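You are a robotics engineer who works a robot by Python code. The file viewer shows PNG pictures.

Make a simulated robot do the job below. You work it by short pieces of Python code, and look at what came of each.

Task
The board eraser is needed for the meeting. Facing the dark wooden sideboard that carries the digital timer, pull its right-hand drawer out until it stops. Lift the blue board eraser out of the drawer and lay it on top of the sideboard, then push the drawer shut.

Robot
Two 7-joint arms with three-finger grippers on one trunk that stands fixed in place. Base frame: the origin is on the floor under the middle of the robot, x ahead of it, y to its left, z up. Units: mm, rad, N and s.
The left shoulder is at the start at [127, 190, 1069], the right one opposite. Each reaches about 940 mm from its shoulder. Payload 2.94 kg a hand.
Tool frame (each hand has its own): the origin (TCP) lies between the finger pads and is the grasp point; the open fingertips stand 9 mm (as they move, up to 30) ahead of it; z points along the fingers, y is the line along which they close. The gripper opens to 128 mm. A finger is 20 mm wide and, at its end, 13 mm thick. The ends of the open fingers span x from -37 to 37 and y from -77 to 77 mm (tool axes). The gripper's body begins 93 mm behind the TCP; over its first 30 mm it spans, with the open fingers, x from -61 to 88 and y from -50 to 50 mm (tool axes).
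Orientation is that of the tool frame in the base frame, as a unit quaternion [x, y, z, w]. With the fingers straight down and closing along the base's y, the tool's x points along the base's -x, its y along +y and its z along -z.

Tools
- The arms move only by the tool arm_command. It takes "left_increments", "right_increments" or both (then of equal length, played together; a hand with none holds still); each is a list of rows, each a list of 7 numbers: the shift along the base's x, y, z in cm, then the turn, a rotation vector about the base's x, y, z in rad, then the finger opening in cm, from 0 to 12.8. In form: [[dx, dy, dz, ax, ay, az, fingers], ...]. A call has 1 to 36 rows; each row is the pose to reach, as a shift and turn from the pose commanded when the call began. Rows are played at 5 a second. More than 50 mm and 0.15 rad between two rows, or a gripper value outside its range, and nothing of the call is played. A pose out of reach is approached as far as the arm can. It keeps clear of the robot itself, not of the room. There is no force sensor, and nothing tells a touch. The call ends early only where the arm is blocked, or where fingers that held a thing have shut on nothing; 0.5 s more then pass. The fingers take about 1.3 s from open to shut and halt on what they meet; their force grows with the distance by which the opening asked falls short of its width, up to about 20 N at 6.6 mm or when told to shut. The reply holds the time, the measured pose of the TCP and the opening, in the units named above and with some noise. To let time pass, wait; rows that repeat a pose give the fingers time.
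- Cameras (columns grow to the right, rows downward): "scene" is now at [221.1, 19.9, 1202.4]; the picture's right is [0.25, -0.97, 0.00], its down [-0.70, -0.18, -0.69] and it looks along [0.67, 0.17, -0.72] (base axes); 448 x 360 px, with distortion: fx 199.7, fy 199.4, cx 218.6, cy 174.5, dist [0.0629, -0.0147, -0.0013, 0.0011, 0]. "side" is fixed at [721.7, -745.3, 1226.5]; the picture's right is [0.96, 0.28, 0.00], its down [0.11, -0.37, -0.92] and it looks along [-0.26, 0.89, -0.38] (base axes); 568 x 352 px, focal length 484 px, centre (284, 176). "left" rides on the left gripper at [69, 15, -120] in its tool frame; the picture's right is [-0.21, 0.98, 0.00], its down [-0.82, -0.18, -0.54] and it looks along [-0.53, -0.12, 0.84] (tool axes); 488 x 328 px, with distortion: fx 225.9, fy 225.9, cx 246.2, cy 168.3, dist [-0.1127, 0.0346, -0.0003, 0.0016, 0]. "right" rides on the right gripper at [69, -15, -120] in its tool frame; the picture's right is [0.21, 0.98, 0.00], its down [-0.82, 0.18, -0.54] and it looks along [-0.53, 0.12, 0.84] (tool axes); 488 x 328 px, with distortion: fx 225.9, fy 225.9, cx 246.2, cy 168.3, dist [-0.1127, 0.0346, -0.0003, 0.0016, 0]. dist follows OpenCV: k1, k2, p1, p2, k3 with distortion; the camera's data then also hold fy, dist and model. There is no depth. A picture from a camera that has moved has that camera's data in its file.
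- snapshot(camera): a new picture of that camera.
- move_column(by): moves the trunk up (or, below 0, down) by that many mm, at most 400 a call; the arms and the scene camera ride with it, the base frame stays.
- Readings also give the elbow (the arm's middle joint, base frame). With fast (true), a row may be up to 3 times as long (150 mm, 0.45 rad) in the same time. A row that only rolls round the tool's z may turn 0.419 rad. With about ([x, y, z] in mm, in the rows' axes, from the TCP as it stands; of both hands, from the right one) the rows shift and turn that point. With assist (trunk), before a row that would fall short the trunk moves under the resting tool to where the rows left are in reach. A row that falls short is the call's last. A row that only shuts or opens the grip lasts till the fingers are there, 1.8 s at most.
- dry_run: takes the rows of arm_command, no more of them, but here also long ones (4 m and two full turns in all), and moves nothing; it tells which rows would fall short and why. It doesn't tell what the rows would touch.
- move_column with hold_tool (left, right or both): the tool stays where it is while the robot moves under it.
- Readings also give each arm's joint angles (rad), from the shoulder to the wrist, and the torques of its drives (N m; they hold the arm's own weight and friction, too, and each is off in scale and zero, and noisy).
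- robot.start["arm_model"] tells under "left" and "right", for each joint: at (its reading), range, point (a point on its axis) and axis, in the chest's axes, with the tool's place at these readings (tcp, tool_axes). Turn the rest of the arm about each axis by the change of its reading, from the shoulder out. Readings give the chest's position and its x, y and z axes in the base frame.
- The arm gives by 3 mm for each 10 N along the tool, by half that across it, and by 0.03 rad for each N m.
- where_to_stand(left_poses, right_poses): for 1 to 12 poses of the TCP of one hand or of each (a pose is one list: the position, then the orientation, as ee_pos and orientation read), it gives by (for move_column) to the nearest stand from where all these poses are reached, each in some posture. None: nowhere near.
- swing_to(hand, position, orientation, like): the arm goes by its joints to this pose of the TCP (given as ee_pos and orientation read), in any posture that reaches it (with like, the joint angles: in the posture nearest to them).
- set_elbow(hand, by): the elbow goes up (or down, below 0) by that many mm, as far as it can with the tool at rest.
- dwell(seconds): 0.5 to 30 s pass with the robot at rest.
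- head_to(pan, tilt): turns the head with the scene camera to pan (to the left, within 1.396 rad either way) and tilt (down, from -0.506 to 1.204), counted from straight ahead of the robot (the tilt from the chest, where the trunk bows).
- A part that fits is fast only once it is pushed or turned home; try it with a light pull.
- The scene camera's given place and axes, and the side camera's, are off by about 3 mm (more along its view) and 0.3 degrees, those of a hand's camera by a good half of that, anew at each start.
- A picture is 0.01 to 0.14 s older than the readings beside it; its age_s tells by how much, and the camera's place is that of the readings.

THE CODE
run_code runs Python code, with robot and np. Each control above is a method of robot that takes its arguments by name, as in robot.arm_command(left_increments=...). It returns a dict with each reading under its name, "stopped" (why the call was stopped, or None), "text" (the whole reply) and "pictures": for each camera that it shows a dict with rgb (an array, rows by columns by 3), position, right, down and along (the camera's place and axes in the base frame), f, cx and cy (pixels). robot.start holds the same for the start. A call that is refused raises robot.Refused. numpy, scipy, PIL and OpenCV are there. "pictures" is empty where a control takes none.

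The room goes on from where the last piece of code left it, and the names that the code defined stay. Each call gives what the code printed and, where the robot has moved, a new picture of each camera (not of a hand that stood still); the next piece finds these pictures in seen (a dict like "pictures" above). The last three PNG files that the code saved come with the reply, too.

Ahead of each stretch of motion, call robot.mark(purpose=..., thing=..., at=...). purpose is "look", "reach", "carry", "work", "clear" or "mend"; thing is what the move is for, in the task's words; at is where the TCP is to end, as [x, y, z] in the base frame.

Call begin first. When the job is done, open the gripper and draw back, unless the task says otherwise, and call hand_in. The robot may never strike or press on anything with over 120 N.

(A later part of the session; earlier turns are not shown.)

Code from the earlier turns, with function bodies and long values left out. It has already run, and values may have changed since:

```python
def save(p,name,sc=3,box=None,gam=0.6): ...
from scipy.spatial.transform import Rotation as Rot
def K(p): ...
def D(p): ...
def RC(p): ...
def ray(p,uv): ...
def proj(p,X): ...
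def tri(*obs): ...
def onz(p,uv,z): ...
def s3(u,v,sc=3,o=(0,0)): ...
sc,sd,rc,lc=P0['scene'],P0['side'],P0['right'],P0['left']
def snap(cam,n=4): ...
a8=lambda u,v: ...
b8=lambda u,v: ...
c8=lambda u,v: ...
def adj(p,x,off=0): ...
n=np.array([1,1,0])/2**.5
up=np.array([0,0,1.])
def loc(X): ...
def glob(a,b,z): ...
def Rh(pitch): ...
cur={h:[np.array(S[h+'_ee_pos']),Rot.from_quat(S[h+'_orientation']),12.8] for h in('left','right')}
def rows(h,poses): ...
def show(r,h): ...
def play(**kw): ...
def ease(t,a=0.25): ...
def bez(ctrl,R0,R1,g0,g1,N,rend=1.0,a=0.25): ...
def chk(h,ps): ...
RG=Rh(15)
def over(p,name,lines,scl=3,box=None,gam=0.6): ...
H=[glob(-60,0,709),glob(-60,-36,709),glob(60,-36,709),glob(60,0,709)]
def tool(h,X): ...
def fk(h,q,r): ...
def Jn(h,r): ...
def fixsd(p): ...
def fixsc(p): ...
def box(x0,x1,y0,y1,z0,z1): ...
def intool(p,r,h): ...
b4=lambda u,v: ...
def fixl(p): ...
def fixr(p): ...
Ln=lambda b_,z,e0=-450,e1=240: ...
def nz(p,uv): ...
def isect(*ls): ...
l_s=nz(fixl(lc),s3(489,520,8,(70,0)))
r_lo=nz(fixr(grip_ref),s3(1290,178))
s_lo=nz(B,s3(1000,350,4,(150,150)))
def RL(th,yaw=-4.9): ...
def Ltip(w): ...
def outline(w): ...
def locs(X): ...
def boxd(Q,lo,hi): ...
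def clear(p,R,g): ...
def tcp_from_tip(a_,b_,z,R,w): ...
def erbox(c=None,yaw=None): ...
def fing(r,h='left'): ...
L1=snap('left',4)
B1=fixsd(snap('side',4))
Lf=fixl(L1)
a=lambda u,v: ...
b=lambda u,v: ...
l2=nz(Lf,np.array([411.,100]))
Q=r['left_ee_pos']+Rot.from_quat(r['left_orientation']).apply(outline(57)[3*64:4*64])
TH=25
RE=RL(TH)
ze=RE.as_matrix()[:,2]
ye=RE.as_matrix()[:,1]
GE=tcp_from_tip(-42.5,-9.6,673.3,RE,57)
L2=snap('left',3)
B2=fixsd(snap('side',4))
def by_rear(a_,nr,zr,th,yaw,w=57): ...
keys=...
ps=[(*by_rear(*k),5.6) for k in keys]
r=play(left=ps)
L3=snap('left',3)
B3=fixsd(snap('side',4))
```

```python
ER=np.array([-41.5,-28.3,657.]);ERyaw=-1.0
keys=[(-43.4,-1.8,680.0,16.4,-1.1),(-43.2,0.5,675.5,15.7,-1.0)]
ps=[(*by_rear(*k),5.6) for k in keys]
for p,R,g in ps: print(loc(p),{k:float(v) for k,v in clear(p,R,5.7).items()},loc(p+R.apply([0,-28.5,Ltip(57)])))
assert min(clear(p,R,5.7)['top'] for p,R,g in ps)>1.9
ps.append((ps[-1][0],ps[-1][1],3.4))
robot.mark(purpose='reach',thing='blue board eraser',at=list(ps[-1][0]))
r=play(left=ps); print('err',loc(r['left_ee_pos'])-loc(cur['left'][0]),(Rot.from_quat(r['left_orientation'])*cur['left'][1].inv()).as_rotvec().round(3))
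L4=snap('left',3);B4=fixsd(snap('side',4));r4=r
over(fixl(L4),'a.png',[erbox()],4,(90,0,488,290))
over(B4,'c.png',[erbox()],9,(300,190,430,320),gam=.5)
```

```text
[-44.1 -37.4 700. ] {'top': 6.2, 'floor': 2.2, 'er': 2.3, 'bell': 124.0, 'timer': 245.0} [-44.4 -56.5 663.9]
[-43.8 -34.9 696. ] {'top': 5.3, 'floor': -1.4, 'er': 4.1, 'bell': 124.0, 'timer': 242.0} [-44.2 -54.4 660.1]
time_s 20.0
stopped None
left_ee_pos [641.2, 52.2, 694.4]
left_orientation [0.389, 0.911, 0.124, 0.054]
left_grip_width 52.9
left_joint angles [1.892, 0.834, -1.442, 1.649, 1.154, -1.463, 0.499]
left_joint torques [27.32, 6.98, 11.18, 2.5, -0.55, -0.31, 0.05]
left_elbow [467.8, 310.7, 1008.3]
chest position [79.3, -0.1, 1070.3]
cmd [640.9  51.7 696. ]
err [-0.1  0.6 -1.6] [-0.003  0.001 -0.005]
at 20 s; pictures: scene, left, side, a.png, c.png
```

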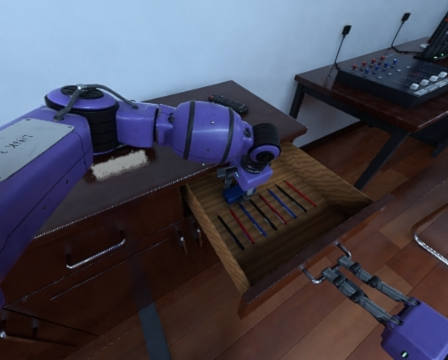

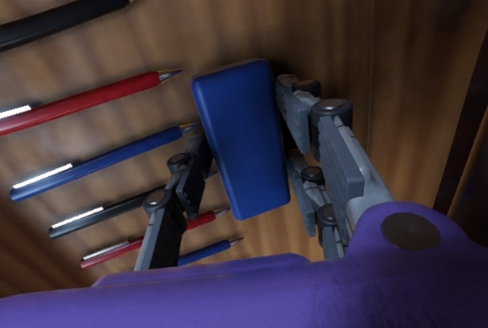

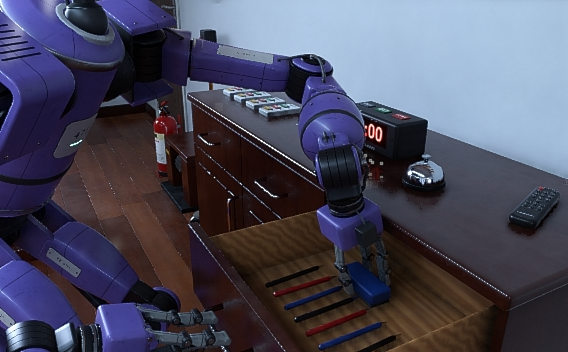

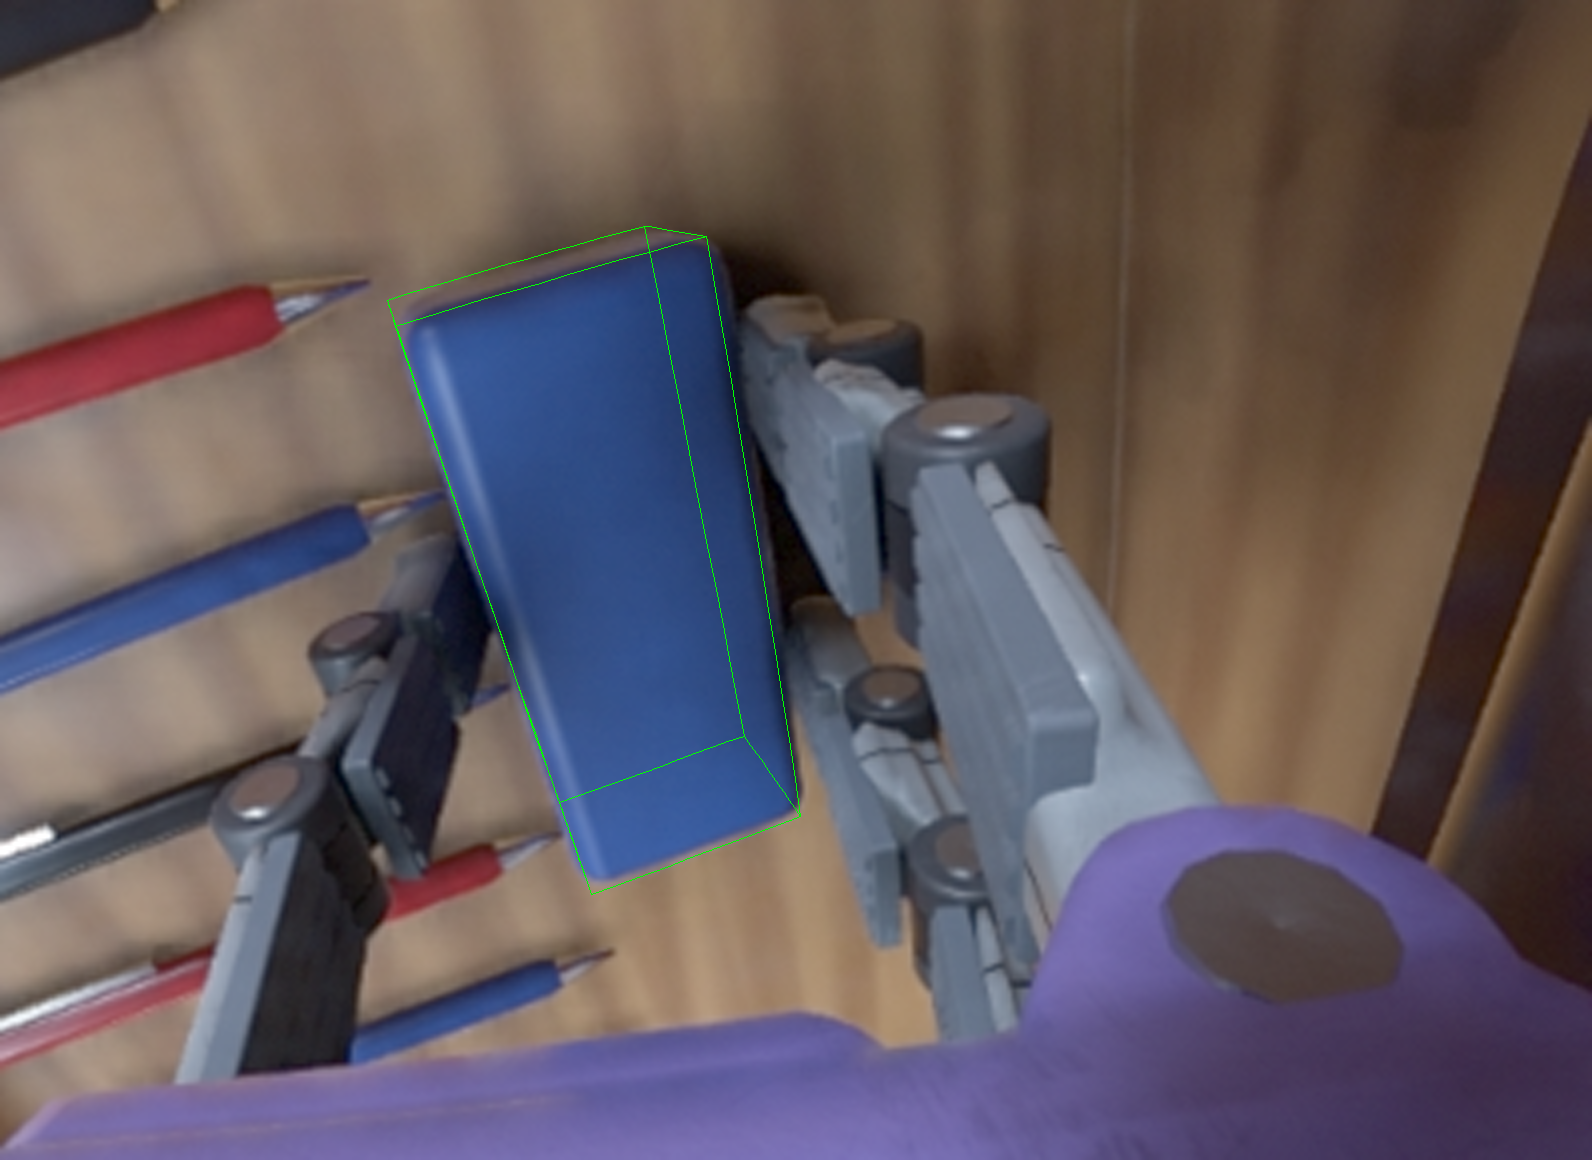

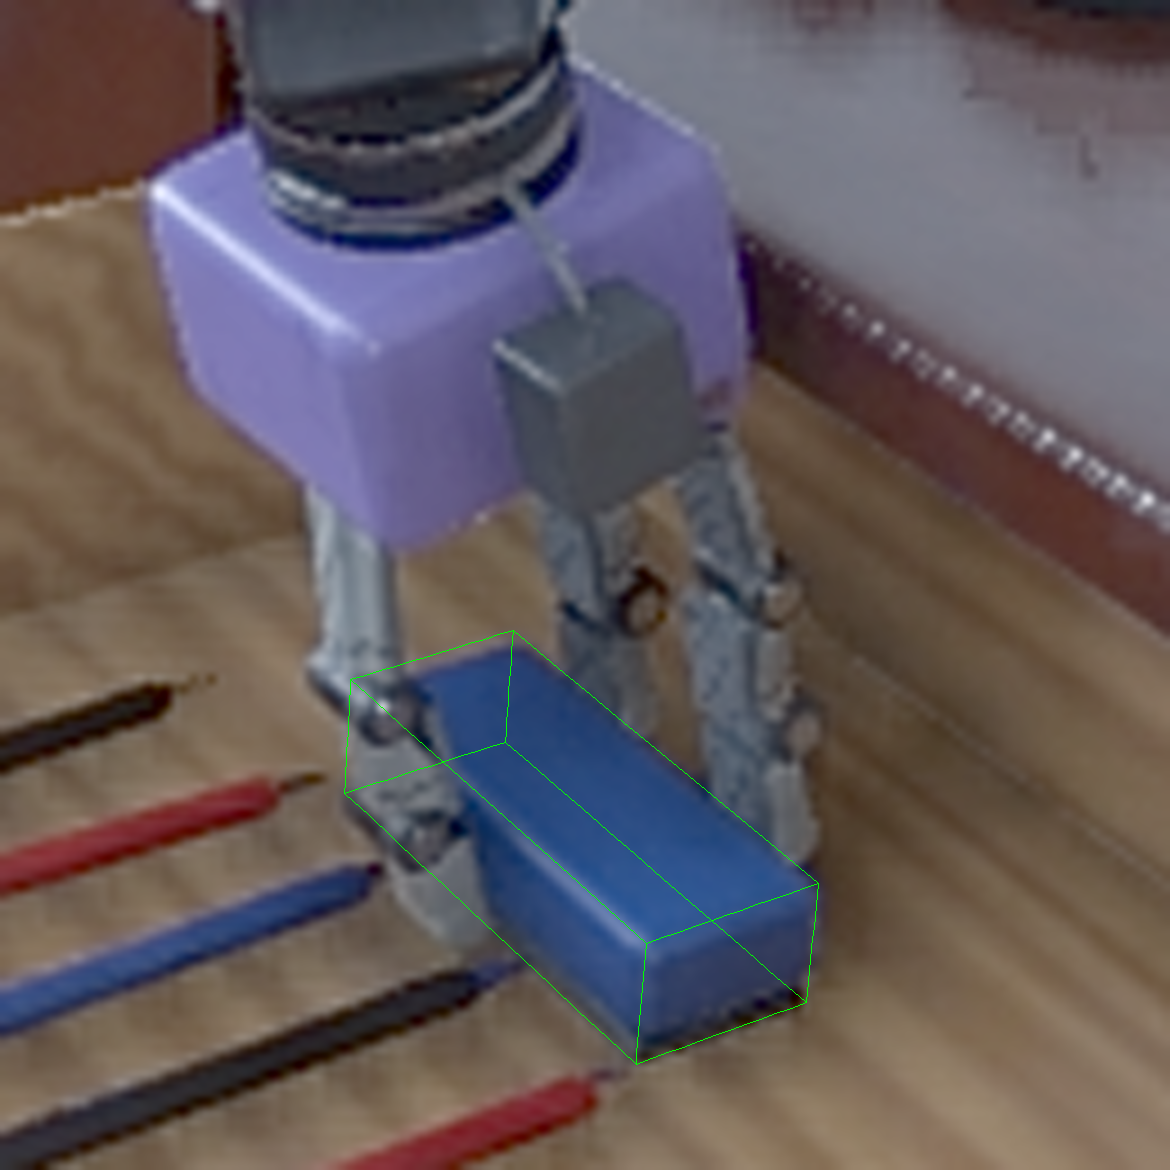

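```python
L5=snap('left',3)
print(np.abs(L5['rgb']-L4['rgb'])[60:230,130:370].mean(),np.abs(L3['rgb']-L4['rgb'])[60:230,130:370].mean())
rr=dict(r); rr['left_grip_width']=50
over(fixl(L5),'a.png',fing(rr),6,(130,40,380,250),gam=.5)
p0,R0,_=cur['left']
ERt=R0.inv().apply(np.array(erbox())-np.array(r['left_ee_pos']))
def er_clear(p,R):
    Q=locs(p+R.apply(ERt)); Q=np.vstack([np.linspace(a,b,8) for a,b in zip(Q,Q[1:])])
    return round(boxd(Q,[-1200,-7,792],[245,480,818]),1), round(boxd(Q,[-160,-200,657],[160,-53,668]),1)
for ee,nn in((20,70),(-200,70)):
    HOV=glob(ee,nn,818+39+20)
    ps=bez([p0,glob(-44,-50,750),glob(-44,-105,830),glob((ee-44)/2,-70,960),glob(ee,nn-10,950),HOV],R0,R0,3.4,3.4,17)
    chk('left',ps)
    print(robot.dry_run(left_increments=rows('left',ps+[(HOV-20*up,R0,3.4),(HOV+80*up-25*n,R0,7)]))['text'])
    if ee==20:
        for p,R,g in ps: print(loc(p),{k:float(v) for k,v in clear(p,R,5.1).items()},er_clear(p,R))
```

```text
4.586933551198257 13.772380174291936
max step 27.9 0.0 17
every row is in reach
[-43.8 -35.8 699.1] {'top': 5.4, 'floor': 2.1, 'er': 0.7, 'bell': 126.0, 'timer': 242.0} (np.float64(100.3), np.float64(0.3))
[-43.8 -38.9 708.5] {'top': 5.4, 'floor': 11.5, 'er': -0.1, 'bell': 125.0, 'timer': 245.0} (np.float64(91.0), np.float64(3.1))
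[-43.6 -44.5 723.9] {'top': 4.5, 'floor': 27.0, 'er': 10.9, 'bell': 124.0, 'timer': 250.0} (np.float64(75.9), np.float64(18.5))
[-42.8 -52.1 745.7] {'top': 5.7, 'floor': 48.7, 'er': 29.6, 'bell': 127.0, 'timer': 257.0} (np.float64(56.1), np.float64(40.3))
[-40.9 -59.4 772.3] {'top': 6.8, 'floor': 75.4, 'er': 56.1, 'bell': 130.0, 'timer': 259.0} (np.float64(35.8), np.float64(66.9))
[-37.7 -63.7 799.8] {'top': 10.2, 'floor': 102.8, 'er': 82.9, 'bell': 131.0, 'timer': 263.0} (np.float64(27.8), np.float64(94.4))
[-33.3 -64.  827.3] {'top': 11.2, 'floor': 130.3, 'er': 109.1, 'bell': 132.0, 'timer': 266.0} (np.float64(28.1), np.float64(121.9))
[-27.5 -59.5 854.3] {'top': 19.3, 'floor': 157.3, 'er': 133.7, 'bell': 127.0, 'timer': 265.0} (np.float64(23.5), np.float64(148.9))
[-20.4 -49.4 879.3] {'top': 40.6, 'floor': 182.3, 'er': 155.8, 'bell': 117.0, 'timer': 262.0} (np.float64(27.4), np.float64(173.9))
[-12.2 -33.3 900.5] {'top': 60.9, 'floor': 203.5, 'er': 174.9, 'bell': 102.0, 'timer': 255.0} (np.float64(45.1), np.float64(195.1))
[ -3.2 -11.7 915.6] {'top': 65.5, 'floor': 218.6, 'er': 189.6, 'bell': 81.0, 'timer': 246.0} (np.float64(60.2), np.float64(211.6))
[  5.6  14.  921.7] {'top': 65.2, 'floor': 224.7, 'er': 195.7, 'bell': 60.0, 'timer': 237.0} (np.float64(66.3), np.float64(222.0))
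[ 13.3  39.9 916.7] {'top': 59.7, 'floor': 219.7, 'er': 191.6, 'bell': 42.0, 'timer': 230.0} (np.float64(61.3), np.float64(224.5))
[ 17.8  58.  903.5] {'top': 46.5, 'floor': 206.5, 'er': 181.2, 'bell': 36.0, 'timer': 219.0} (np.float64(48.1), np.float64(219.3))
[ 19.6  66.6 889.7] {'top': 32.7, 'floor': 192.7, 'er': 169.7, 'bell': 36.0, 'timer': 210.0} (np.float64(34.3), np.float64(210.9))
[ 20.   69.5 880.2] {'top': 23.3, 'floor': 183.3, 'er': 161.5, 'bell': 37.0, 'timer': 206.0} (np.float64(24.8), np.float64(204.2))
[ 20.  70. 877.] {'top': 20.0, 'floor': 180.0, 'er': 158.6, 'bell': 37.0, 'timer': 205.0} (np.float64(21.6), np.float64(201.7))
max step 30.7 0.0 17
every row is in reach
at 20 s; pictures: scene, side, a.png
```

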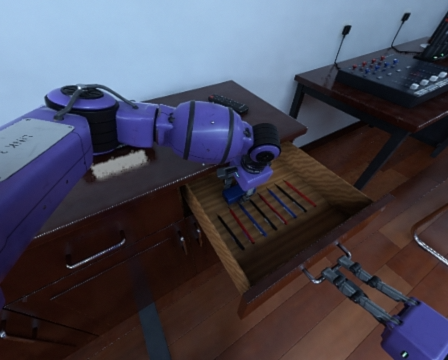

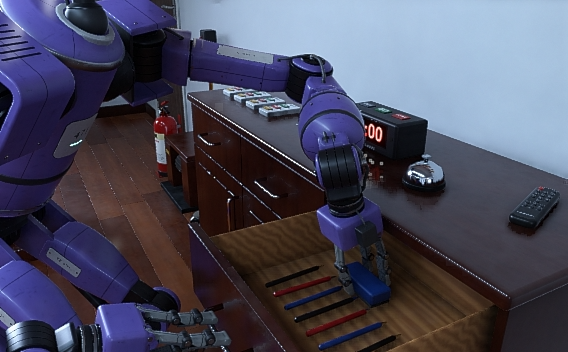

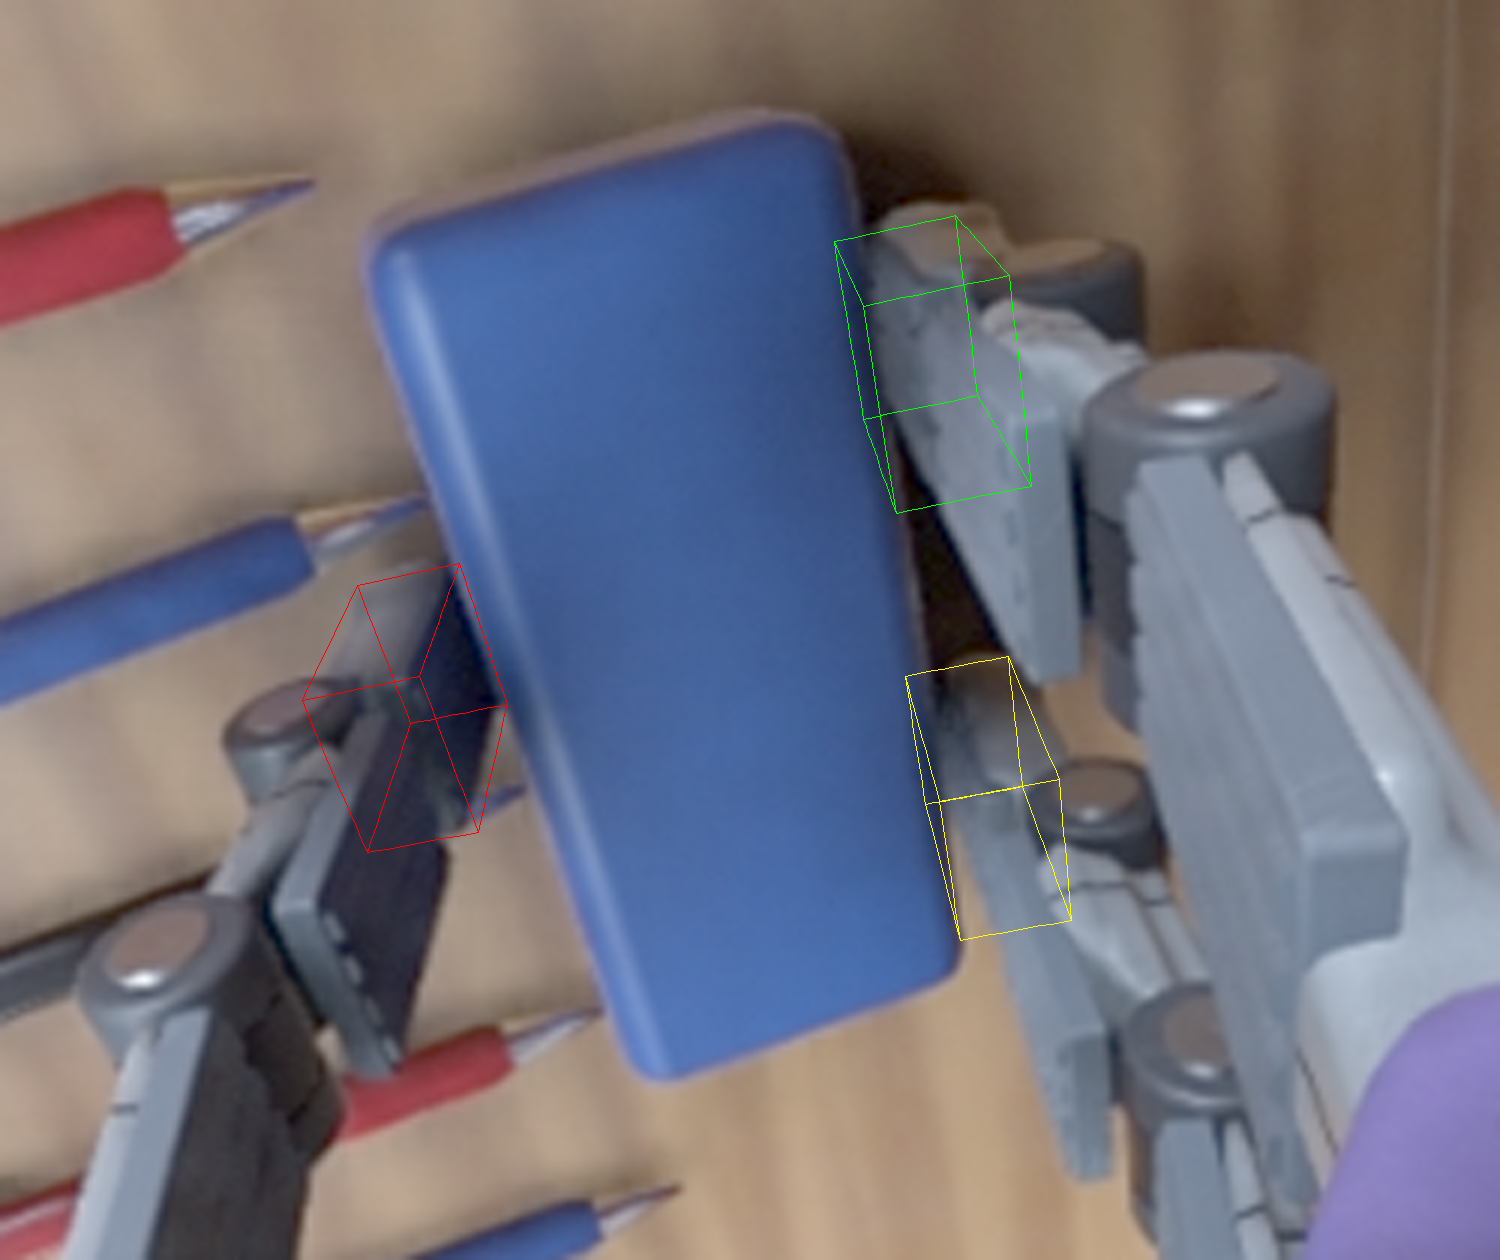

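```python
HOV=glob(22,70,818+39+14)
ps=bez([p0,glob(-44,-52,745),glob(-44,-130,820),glob(-12,-70,950),glob(22,60,935),HOV],R0,R0,3.4,3.4,17)
print([float(clear(p,R,5.3)['top']) for p,R,g in ps]);print([er_clear(p,R)[0].item() for p,R,g in ps])
robot.mark(purpose='carry',thing='blue board eraser',at=list(HOV-14*up))
r=play(left=ps); print('err',loc(r['left_ee_pos'])-loc(cur['left'][0]),(Rot.from_quat(r['left_orientation'])*cur['left'][1].inv()).as_rotvec().round(3))
L6=snap('left',3);B6=fixsd(snap('side',4));r6=r
EB=np.array(r['left_ee_pos'])+R0.apply(ERt); SH=EB.copy(); SH[:,2]=818
over(fixl(L6),'a.png',[EB],4,(90,0,488,290))
over(B6,'c.png',[EB,SH[:5]],9,(390,130,520,250),gam=.5)
print(EB[:,2].min())
```

```text
[5.2, 5.9, 6.6, 9.8, 13.9, 18.1, 19.2, 18.9, 35.9, 52.7, 57.2, 54.8, 50.0, 38.9, 26.2, 17.0, 13.9]
[100.4, 91.5, 77.7, 60.2, 43.6, 36.7, 36.9, 31.2, 25.8, 36.6, 49.7, 55.3, 51.8, 40.7, 27.9, 18.8, 15.6]
time_s 23.8
stopped None
left_ee_pos [762.9, 78.9, 872.6]
left_orientation [0.389, 0.911, 0.124, 0.054]
left_grip_width 52.2
left_joint angles [2.03, 0.771, -1.101, 1.227, 1.187, -1.726, 0.044]
left_joint torques [31.07, 8.04, 10.51, 2.44, -0.75, 0.06, 0.05]
left_elbow [485.9, 277.5, 1059.3]
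chest position [79.5, -0.7, 1070.7]
cmd [761.6  79.3 871. ]
err [1.3 0.6 1.6] [-0.003  0.001 -0.005]
835.2
at 24 s; pictures: scene, left, side, a.png, c.png
```

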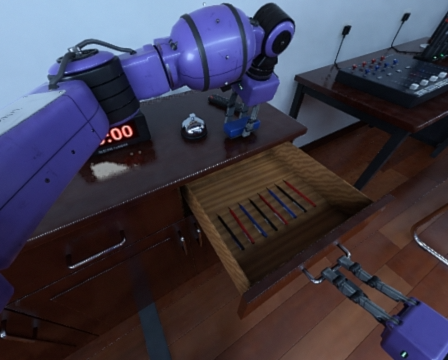

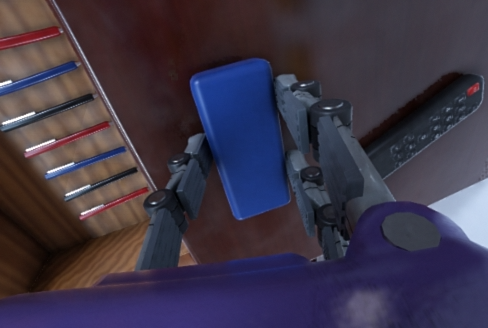

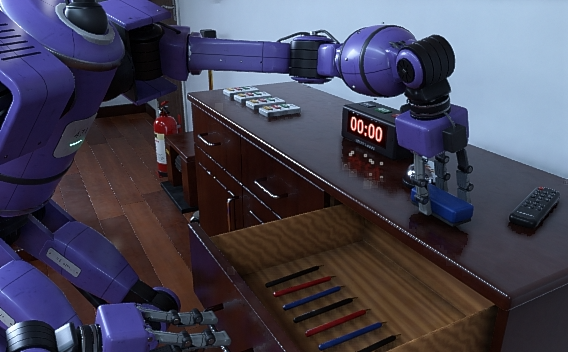

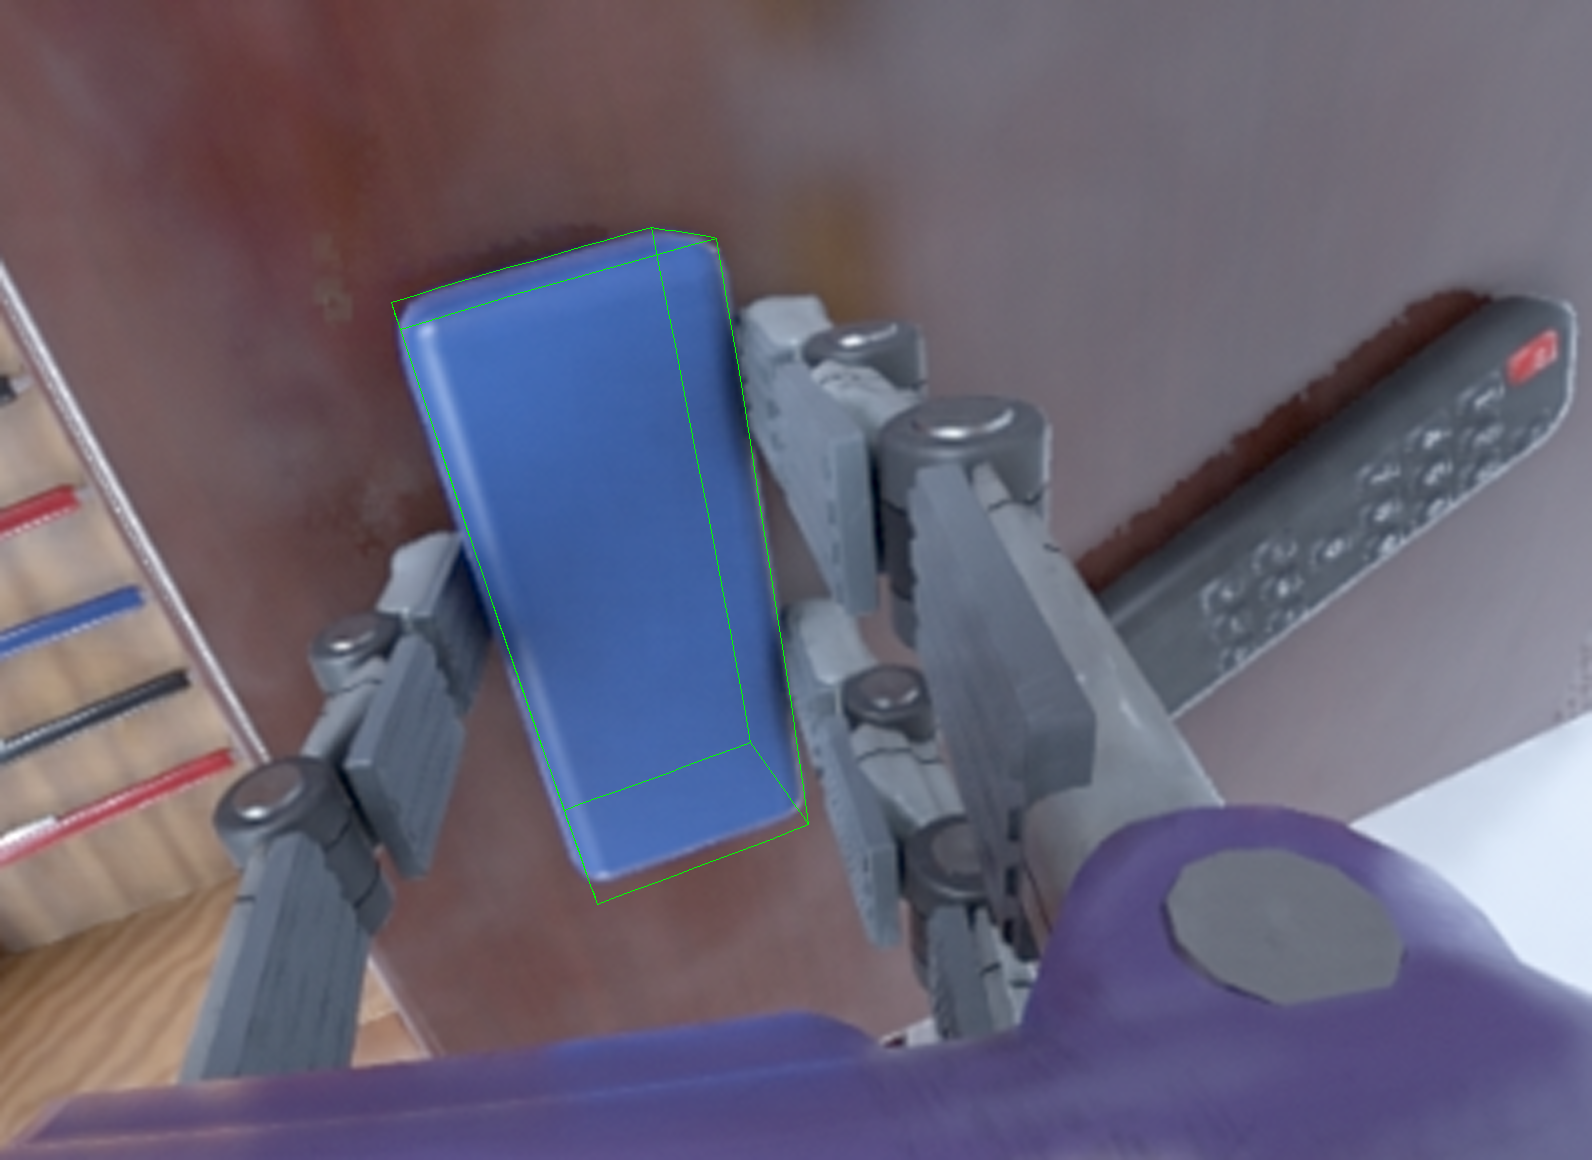

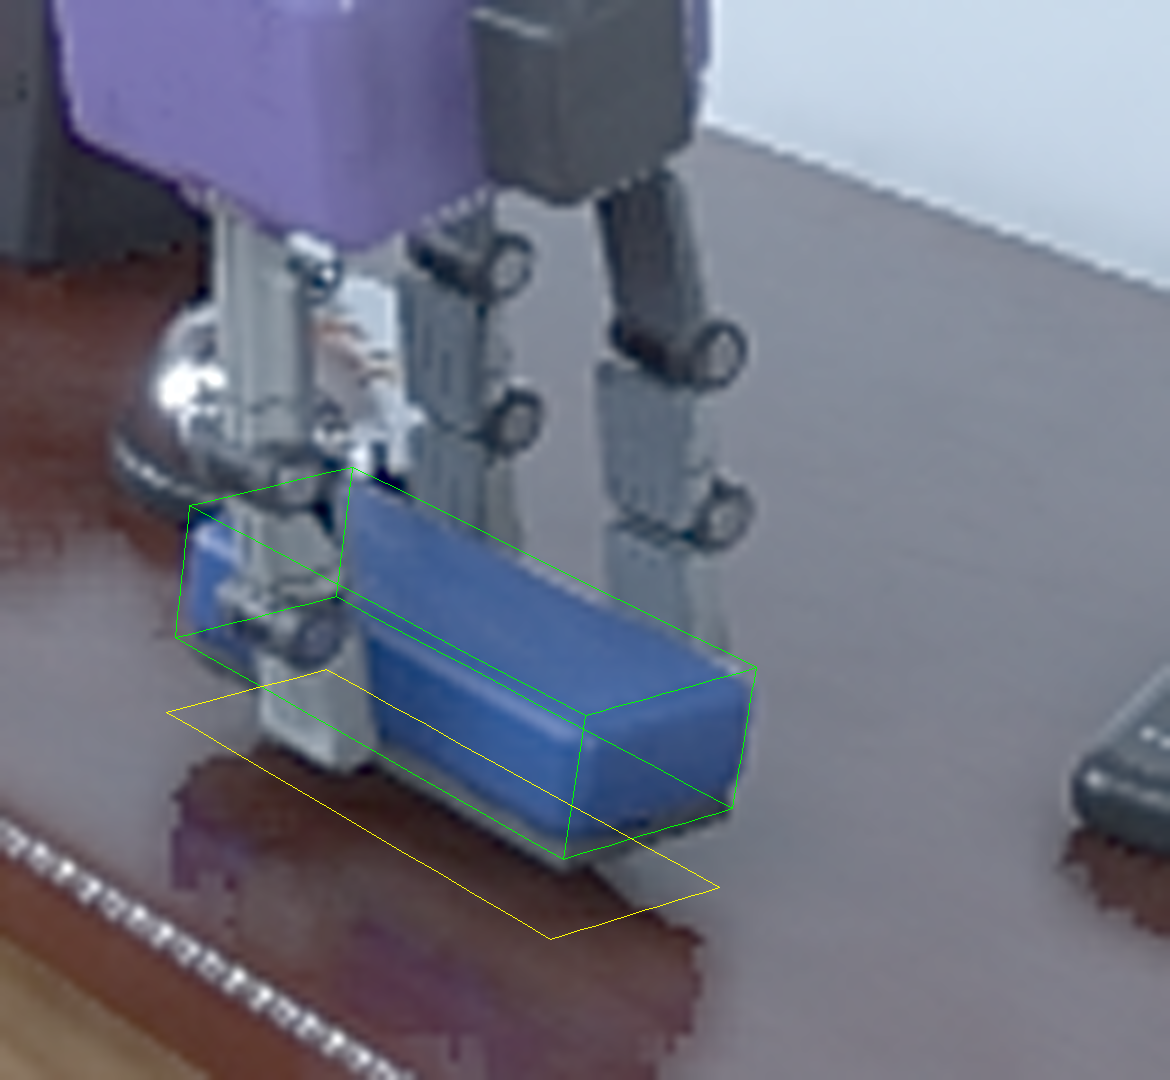

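```python
PL=HOV-16.5*up
ps=bez([HOV,PL],R0,R0,3.4,3.4,4)
r=play(left=ps); print('err',loc(r['left_ee_pos'])-loc(cur['left'][0]),(Rot.from_quat(r['left_orientation'])*cur['left'][1].inv()).as_rotvec().round(3))
B7=fixsd(snap('side',4))
save(B7,'c.png',9,(390,140,520,260),gam=.5)
```

```text
time_s 24.8
stopped None
left_ee_pos [762.5, 80.0, 860.0]
left_orientation [0.389, 0.911, 0.123, 0.055]
left_grip_width 52.2
left_joint angles [2.012, 0.766, -1.101, 1.227, 1.176, -1.71, 0.045]
left_joint torques [24.63, 5.22, 8.26, 1.98, -0.08, 0.28, 0.05]
left_elbow [483.4, 275.9, 1049.7]
chest position [78.5, 0.2, 1071.3]
cmd [761.6  79.3 854.5]
err [0.2 1.1 5.5] [-0.006 -0.    -0.005]
at 25 s; pictures: scene, left, side, c.png
```

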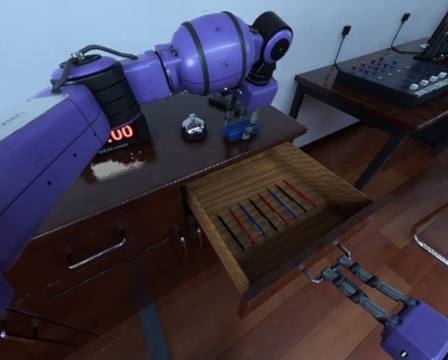

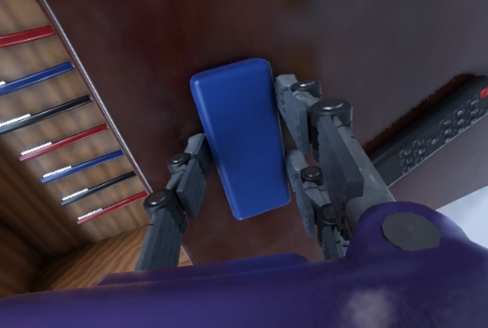

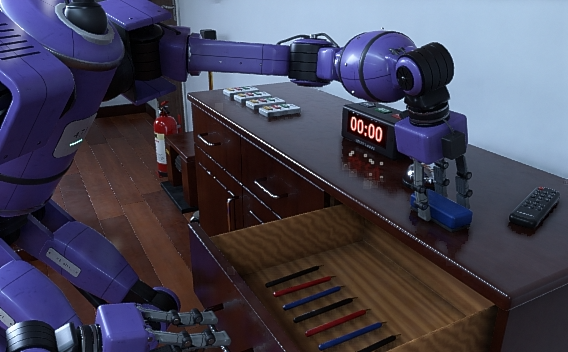

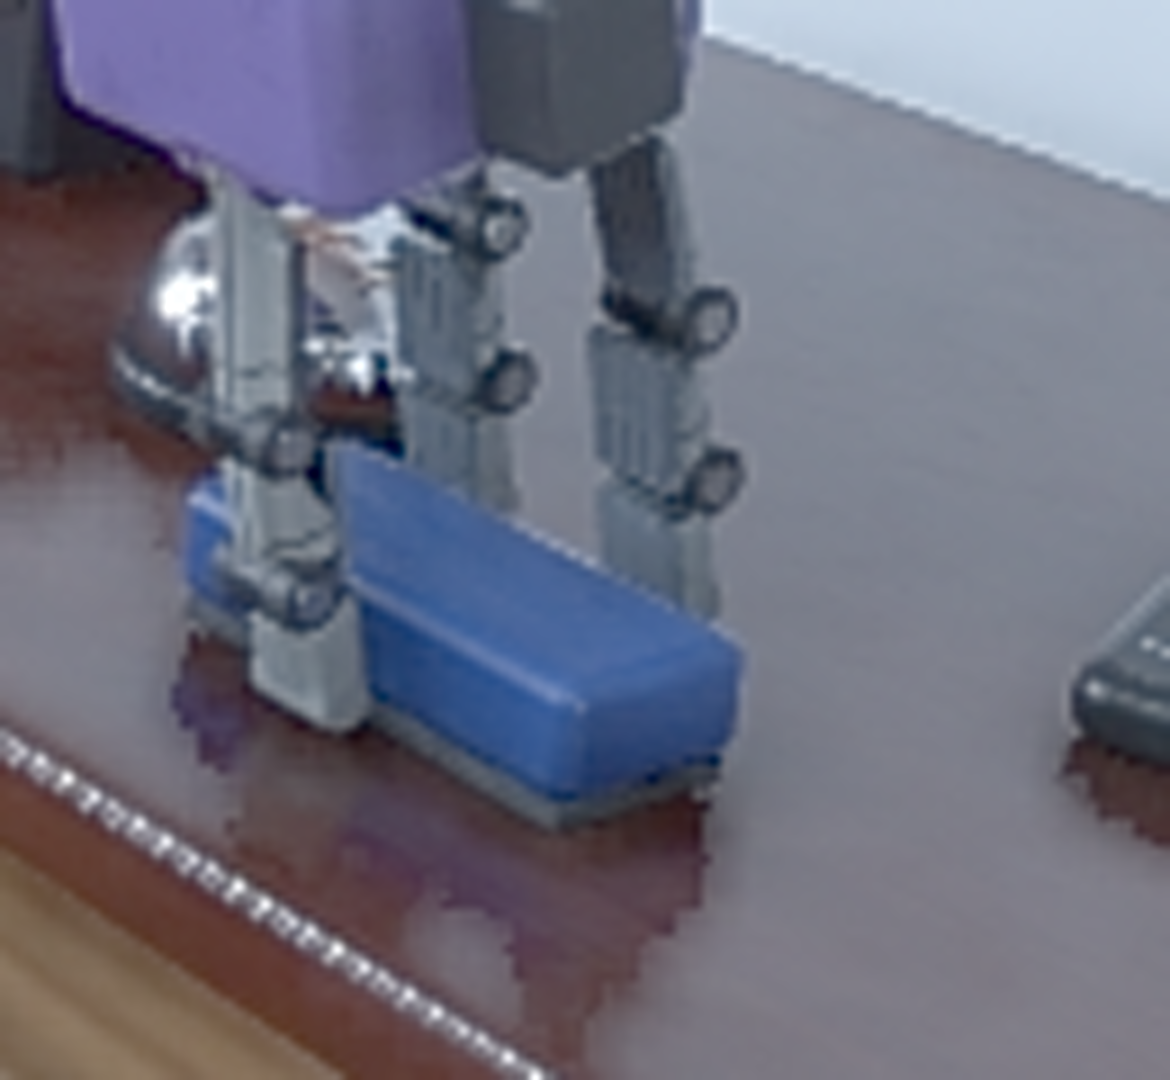

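```python
z0=R0.as_matrix()[:,2]
P1=PL+4.5*up; END=glob(-70,10,985)
ps=[(P1,R0,6.0),(P1,R0,7.2)]+bez([P1,P1-90*z0,END],R0,R0,7.2,7.2,8)
print([clear(p,R,7.3)['bell'] for p,R,g in ps])
t=robot.dry_run(left_increments=rows('left',ps))['text'];print(t)
assert 'every row' in t
robot.mark(purpose='clear',thing='blue board eraser',at=list(END))
r=play(left=ps)
B8=fixsd(snap('side',3))
save(B8,'c.png',4,(230,120,568,352),gam=.55)
```

```text
[39, 39, 39, 36, 30, 40, 60, 79, 91, 95]
every row is in reach
time_s 27.7
stopped None
left_ee_pos [657.0, 100.8, 982.3]
left_orientation [0.388, 0.912, 0.124, 0.054]
left_grip_width 72.5
left_joint angles [2.056, 0.951, -0.913, 1.655, 1.34, -2.019, 0.258]
left_joint torques [27.7, 6.2, 10.57, 1.42, -0.43, -0.24, -0.02]
left_elbow [462.0, 335.3, 1091.5]
chest position [79.0, 0.3, 1071.0]
cmd [654.1 102.  985. ]
at 28 s; pictures: scene, left, side, c.png
```

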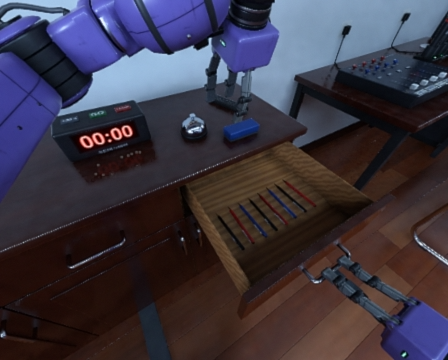

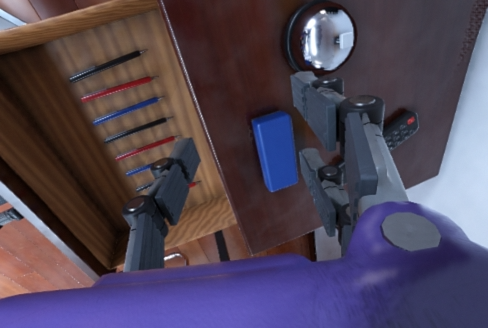

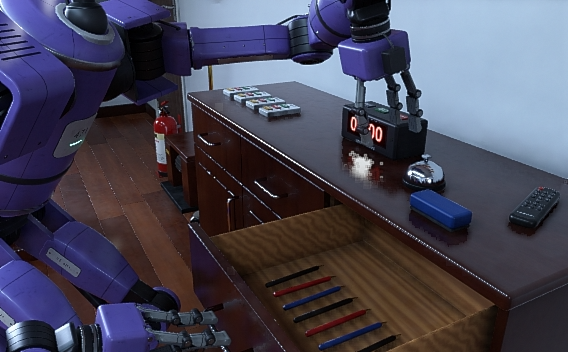

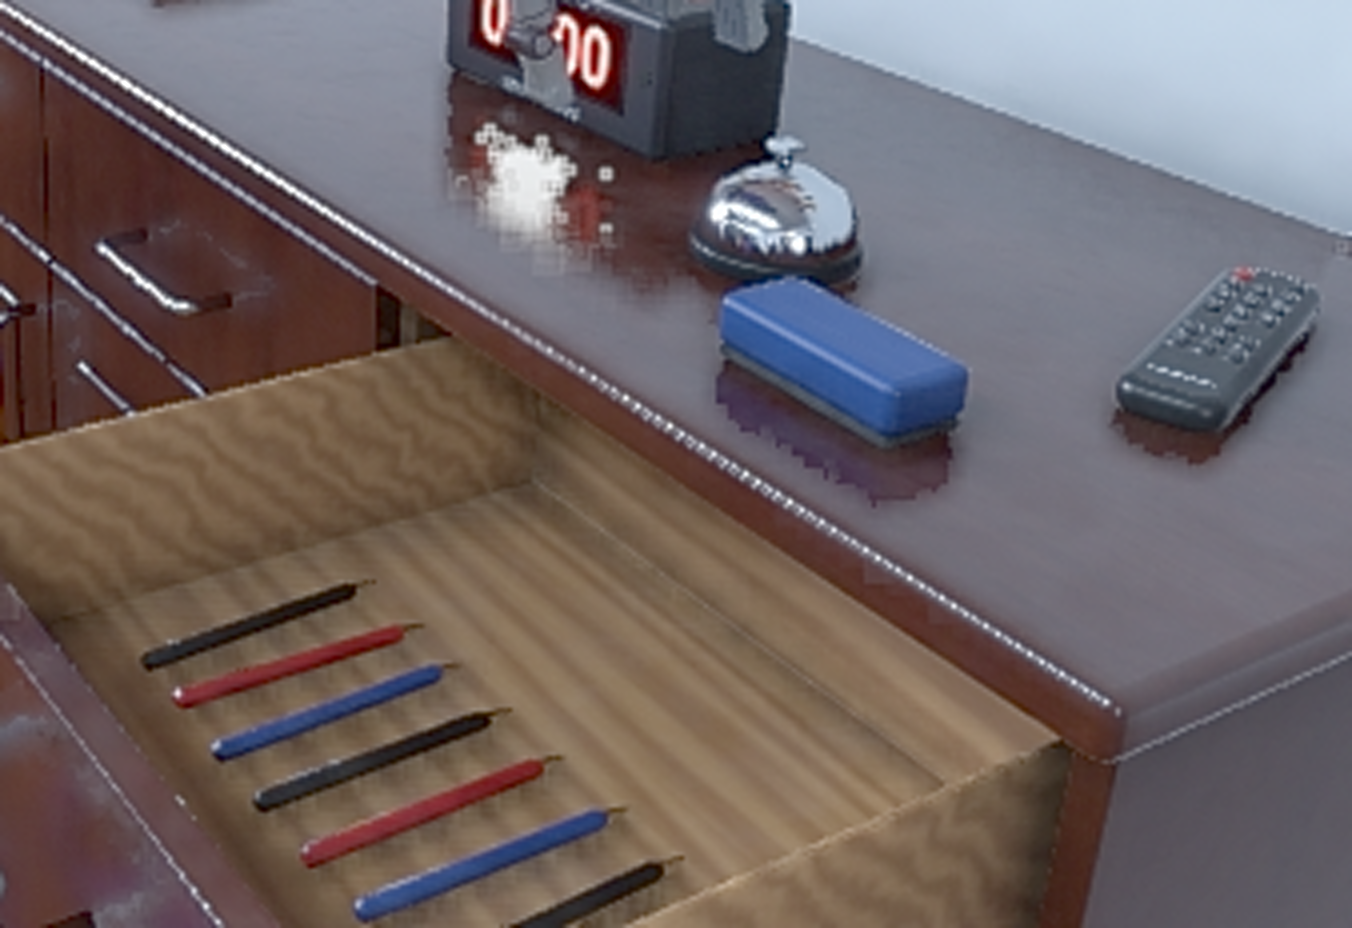

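```python
p=cur['right'][0]; print(loc(p))
SHUT=p+(-50.5-loc(p)[1])*n
ps=bez([p,SHUT],RG,RG,0,0,17,a=0.3)
t=robot.dry_run(right_increments=rows('right',ps))['text'];print(t)
assert 'every row' in t
robot.mark(purpose='work',thing='right-hand drawer',at=list(SHUT))
r=play(right=ps); print('err',loc(r['right_ee_pos'])-loc(cur['right'][0]))
B9=fixsd(snap('side',4)); R9=snap('right',2)
over(B9,'a.png',[H,Ln(0,786)],5,(300,180,540,352))
over(fixsd(sd),'b.png',[H,Ln(0,786)],5,(300,180,540,352))
save(R9,'c.png',3)
```

```text
[-5.000e-01 -3.670e+02  7.128e+02]
every row is in reach
time_s 31.2
stopped None
right_ee_pos [657.6, 7.5, 712.5]
right_orientation [0.303, 0.733, 0.562, 0.235]
right_grip_width 10.1
right_joint angles [0.862, 0.709, -0.513, 1.827, -2.489, 0.351, -1.552]
right_joint torques [15.12, 3.2, 6.28, 7.83, 0.01, -1.08, -0.06]
right_elbow [245.8, -382.1, 768.8]
chest position [76.9, -0.9, 1071.0]
cmd [660.4  10.  712.8]
err [-0.2 -3.8 -0.3]
at 31 s; pictures: scene, right, side, a.png, b.png, c.png
```

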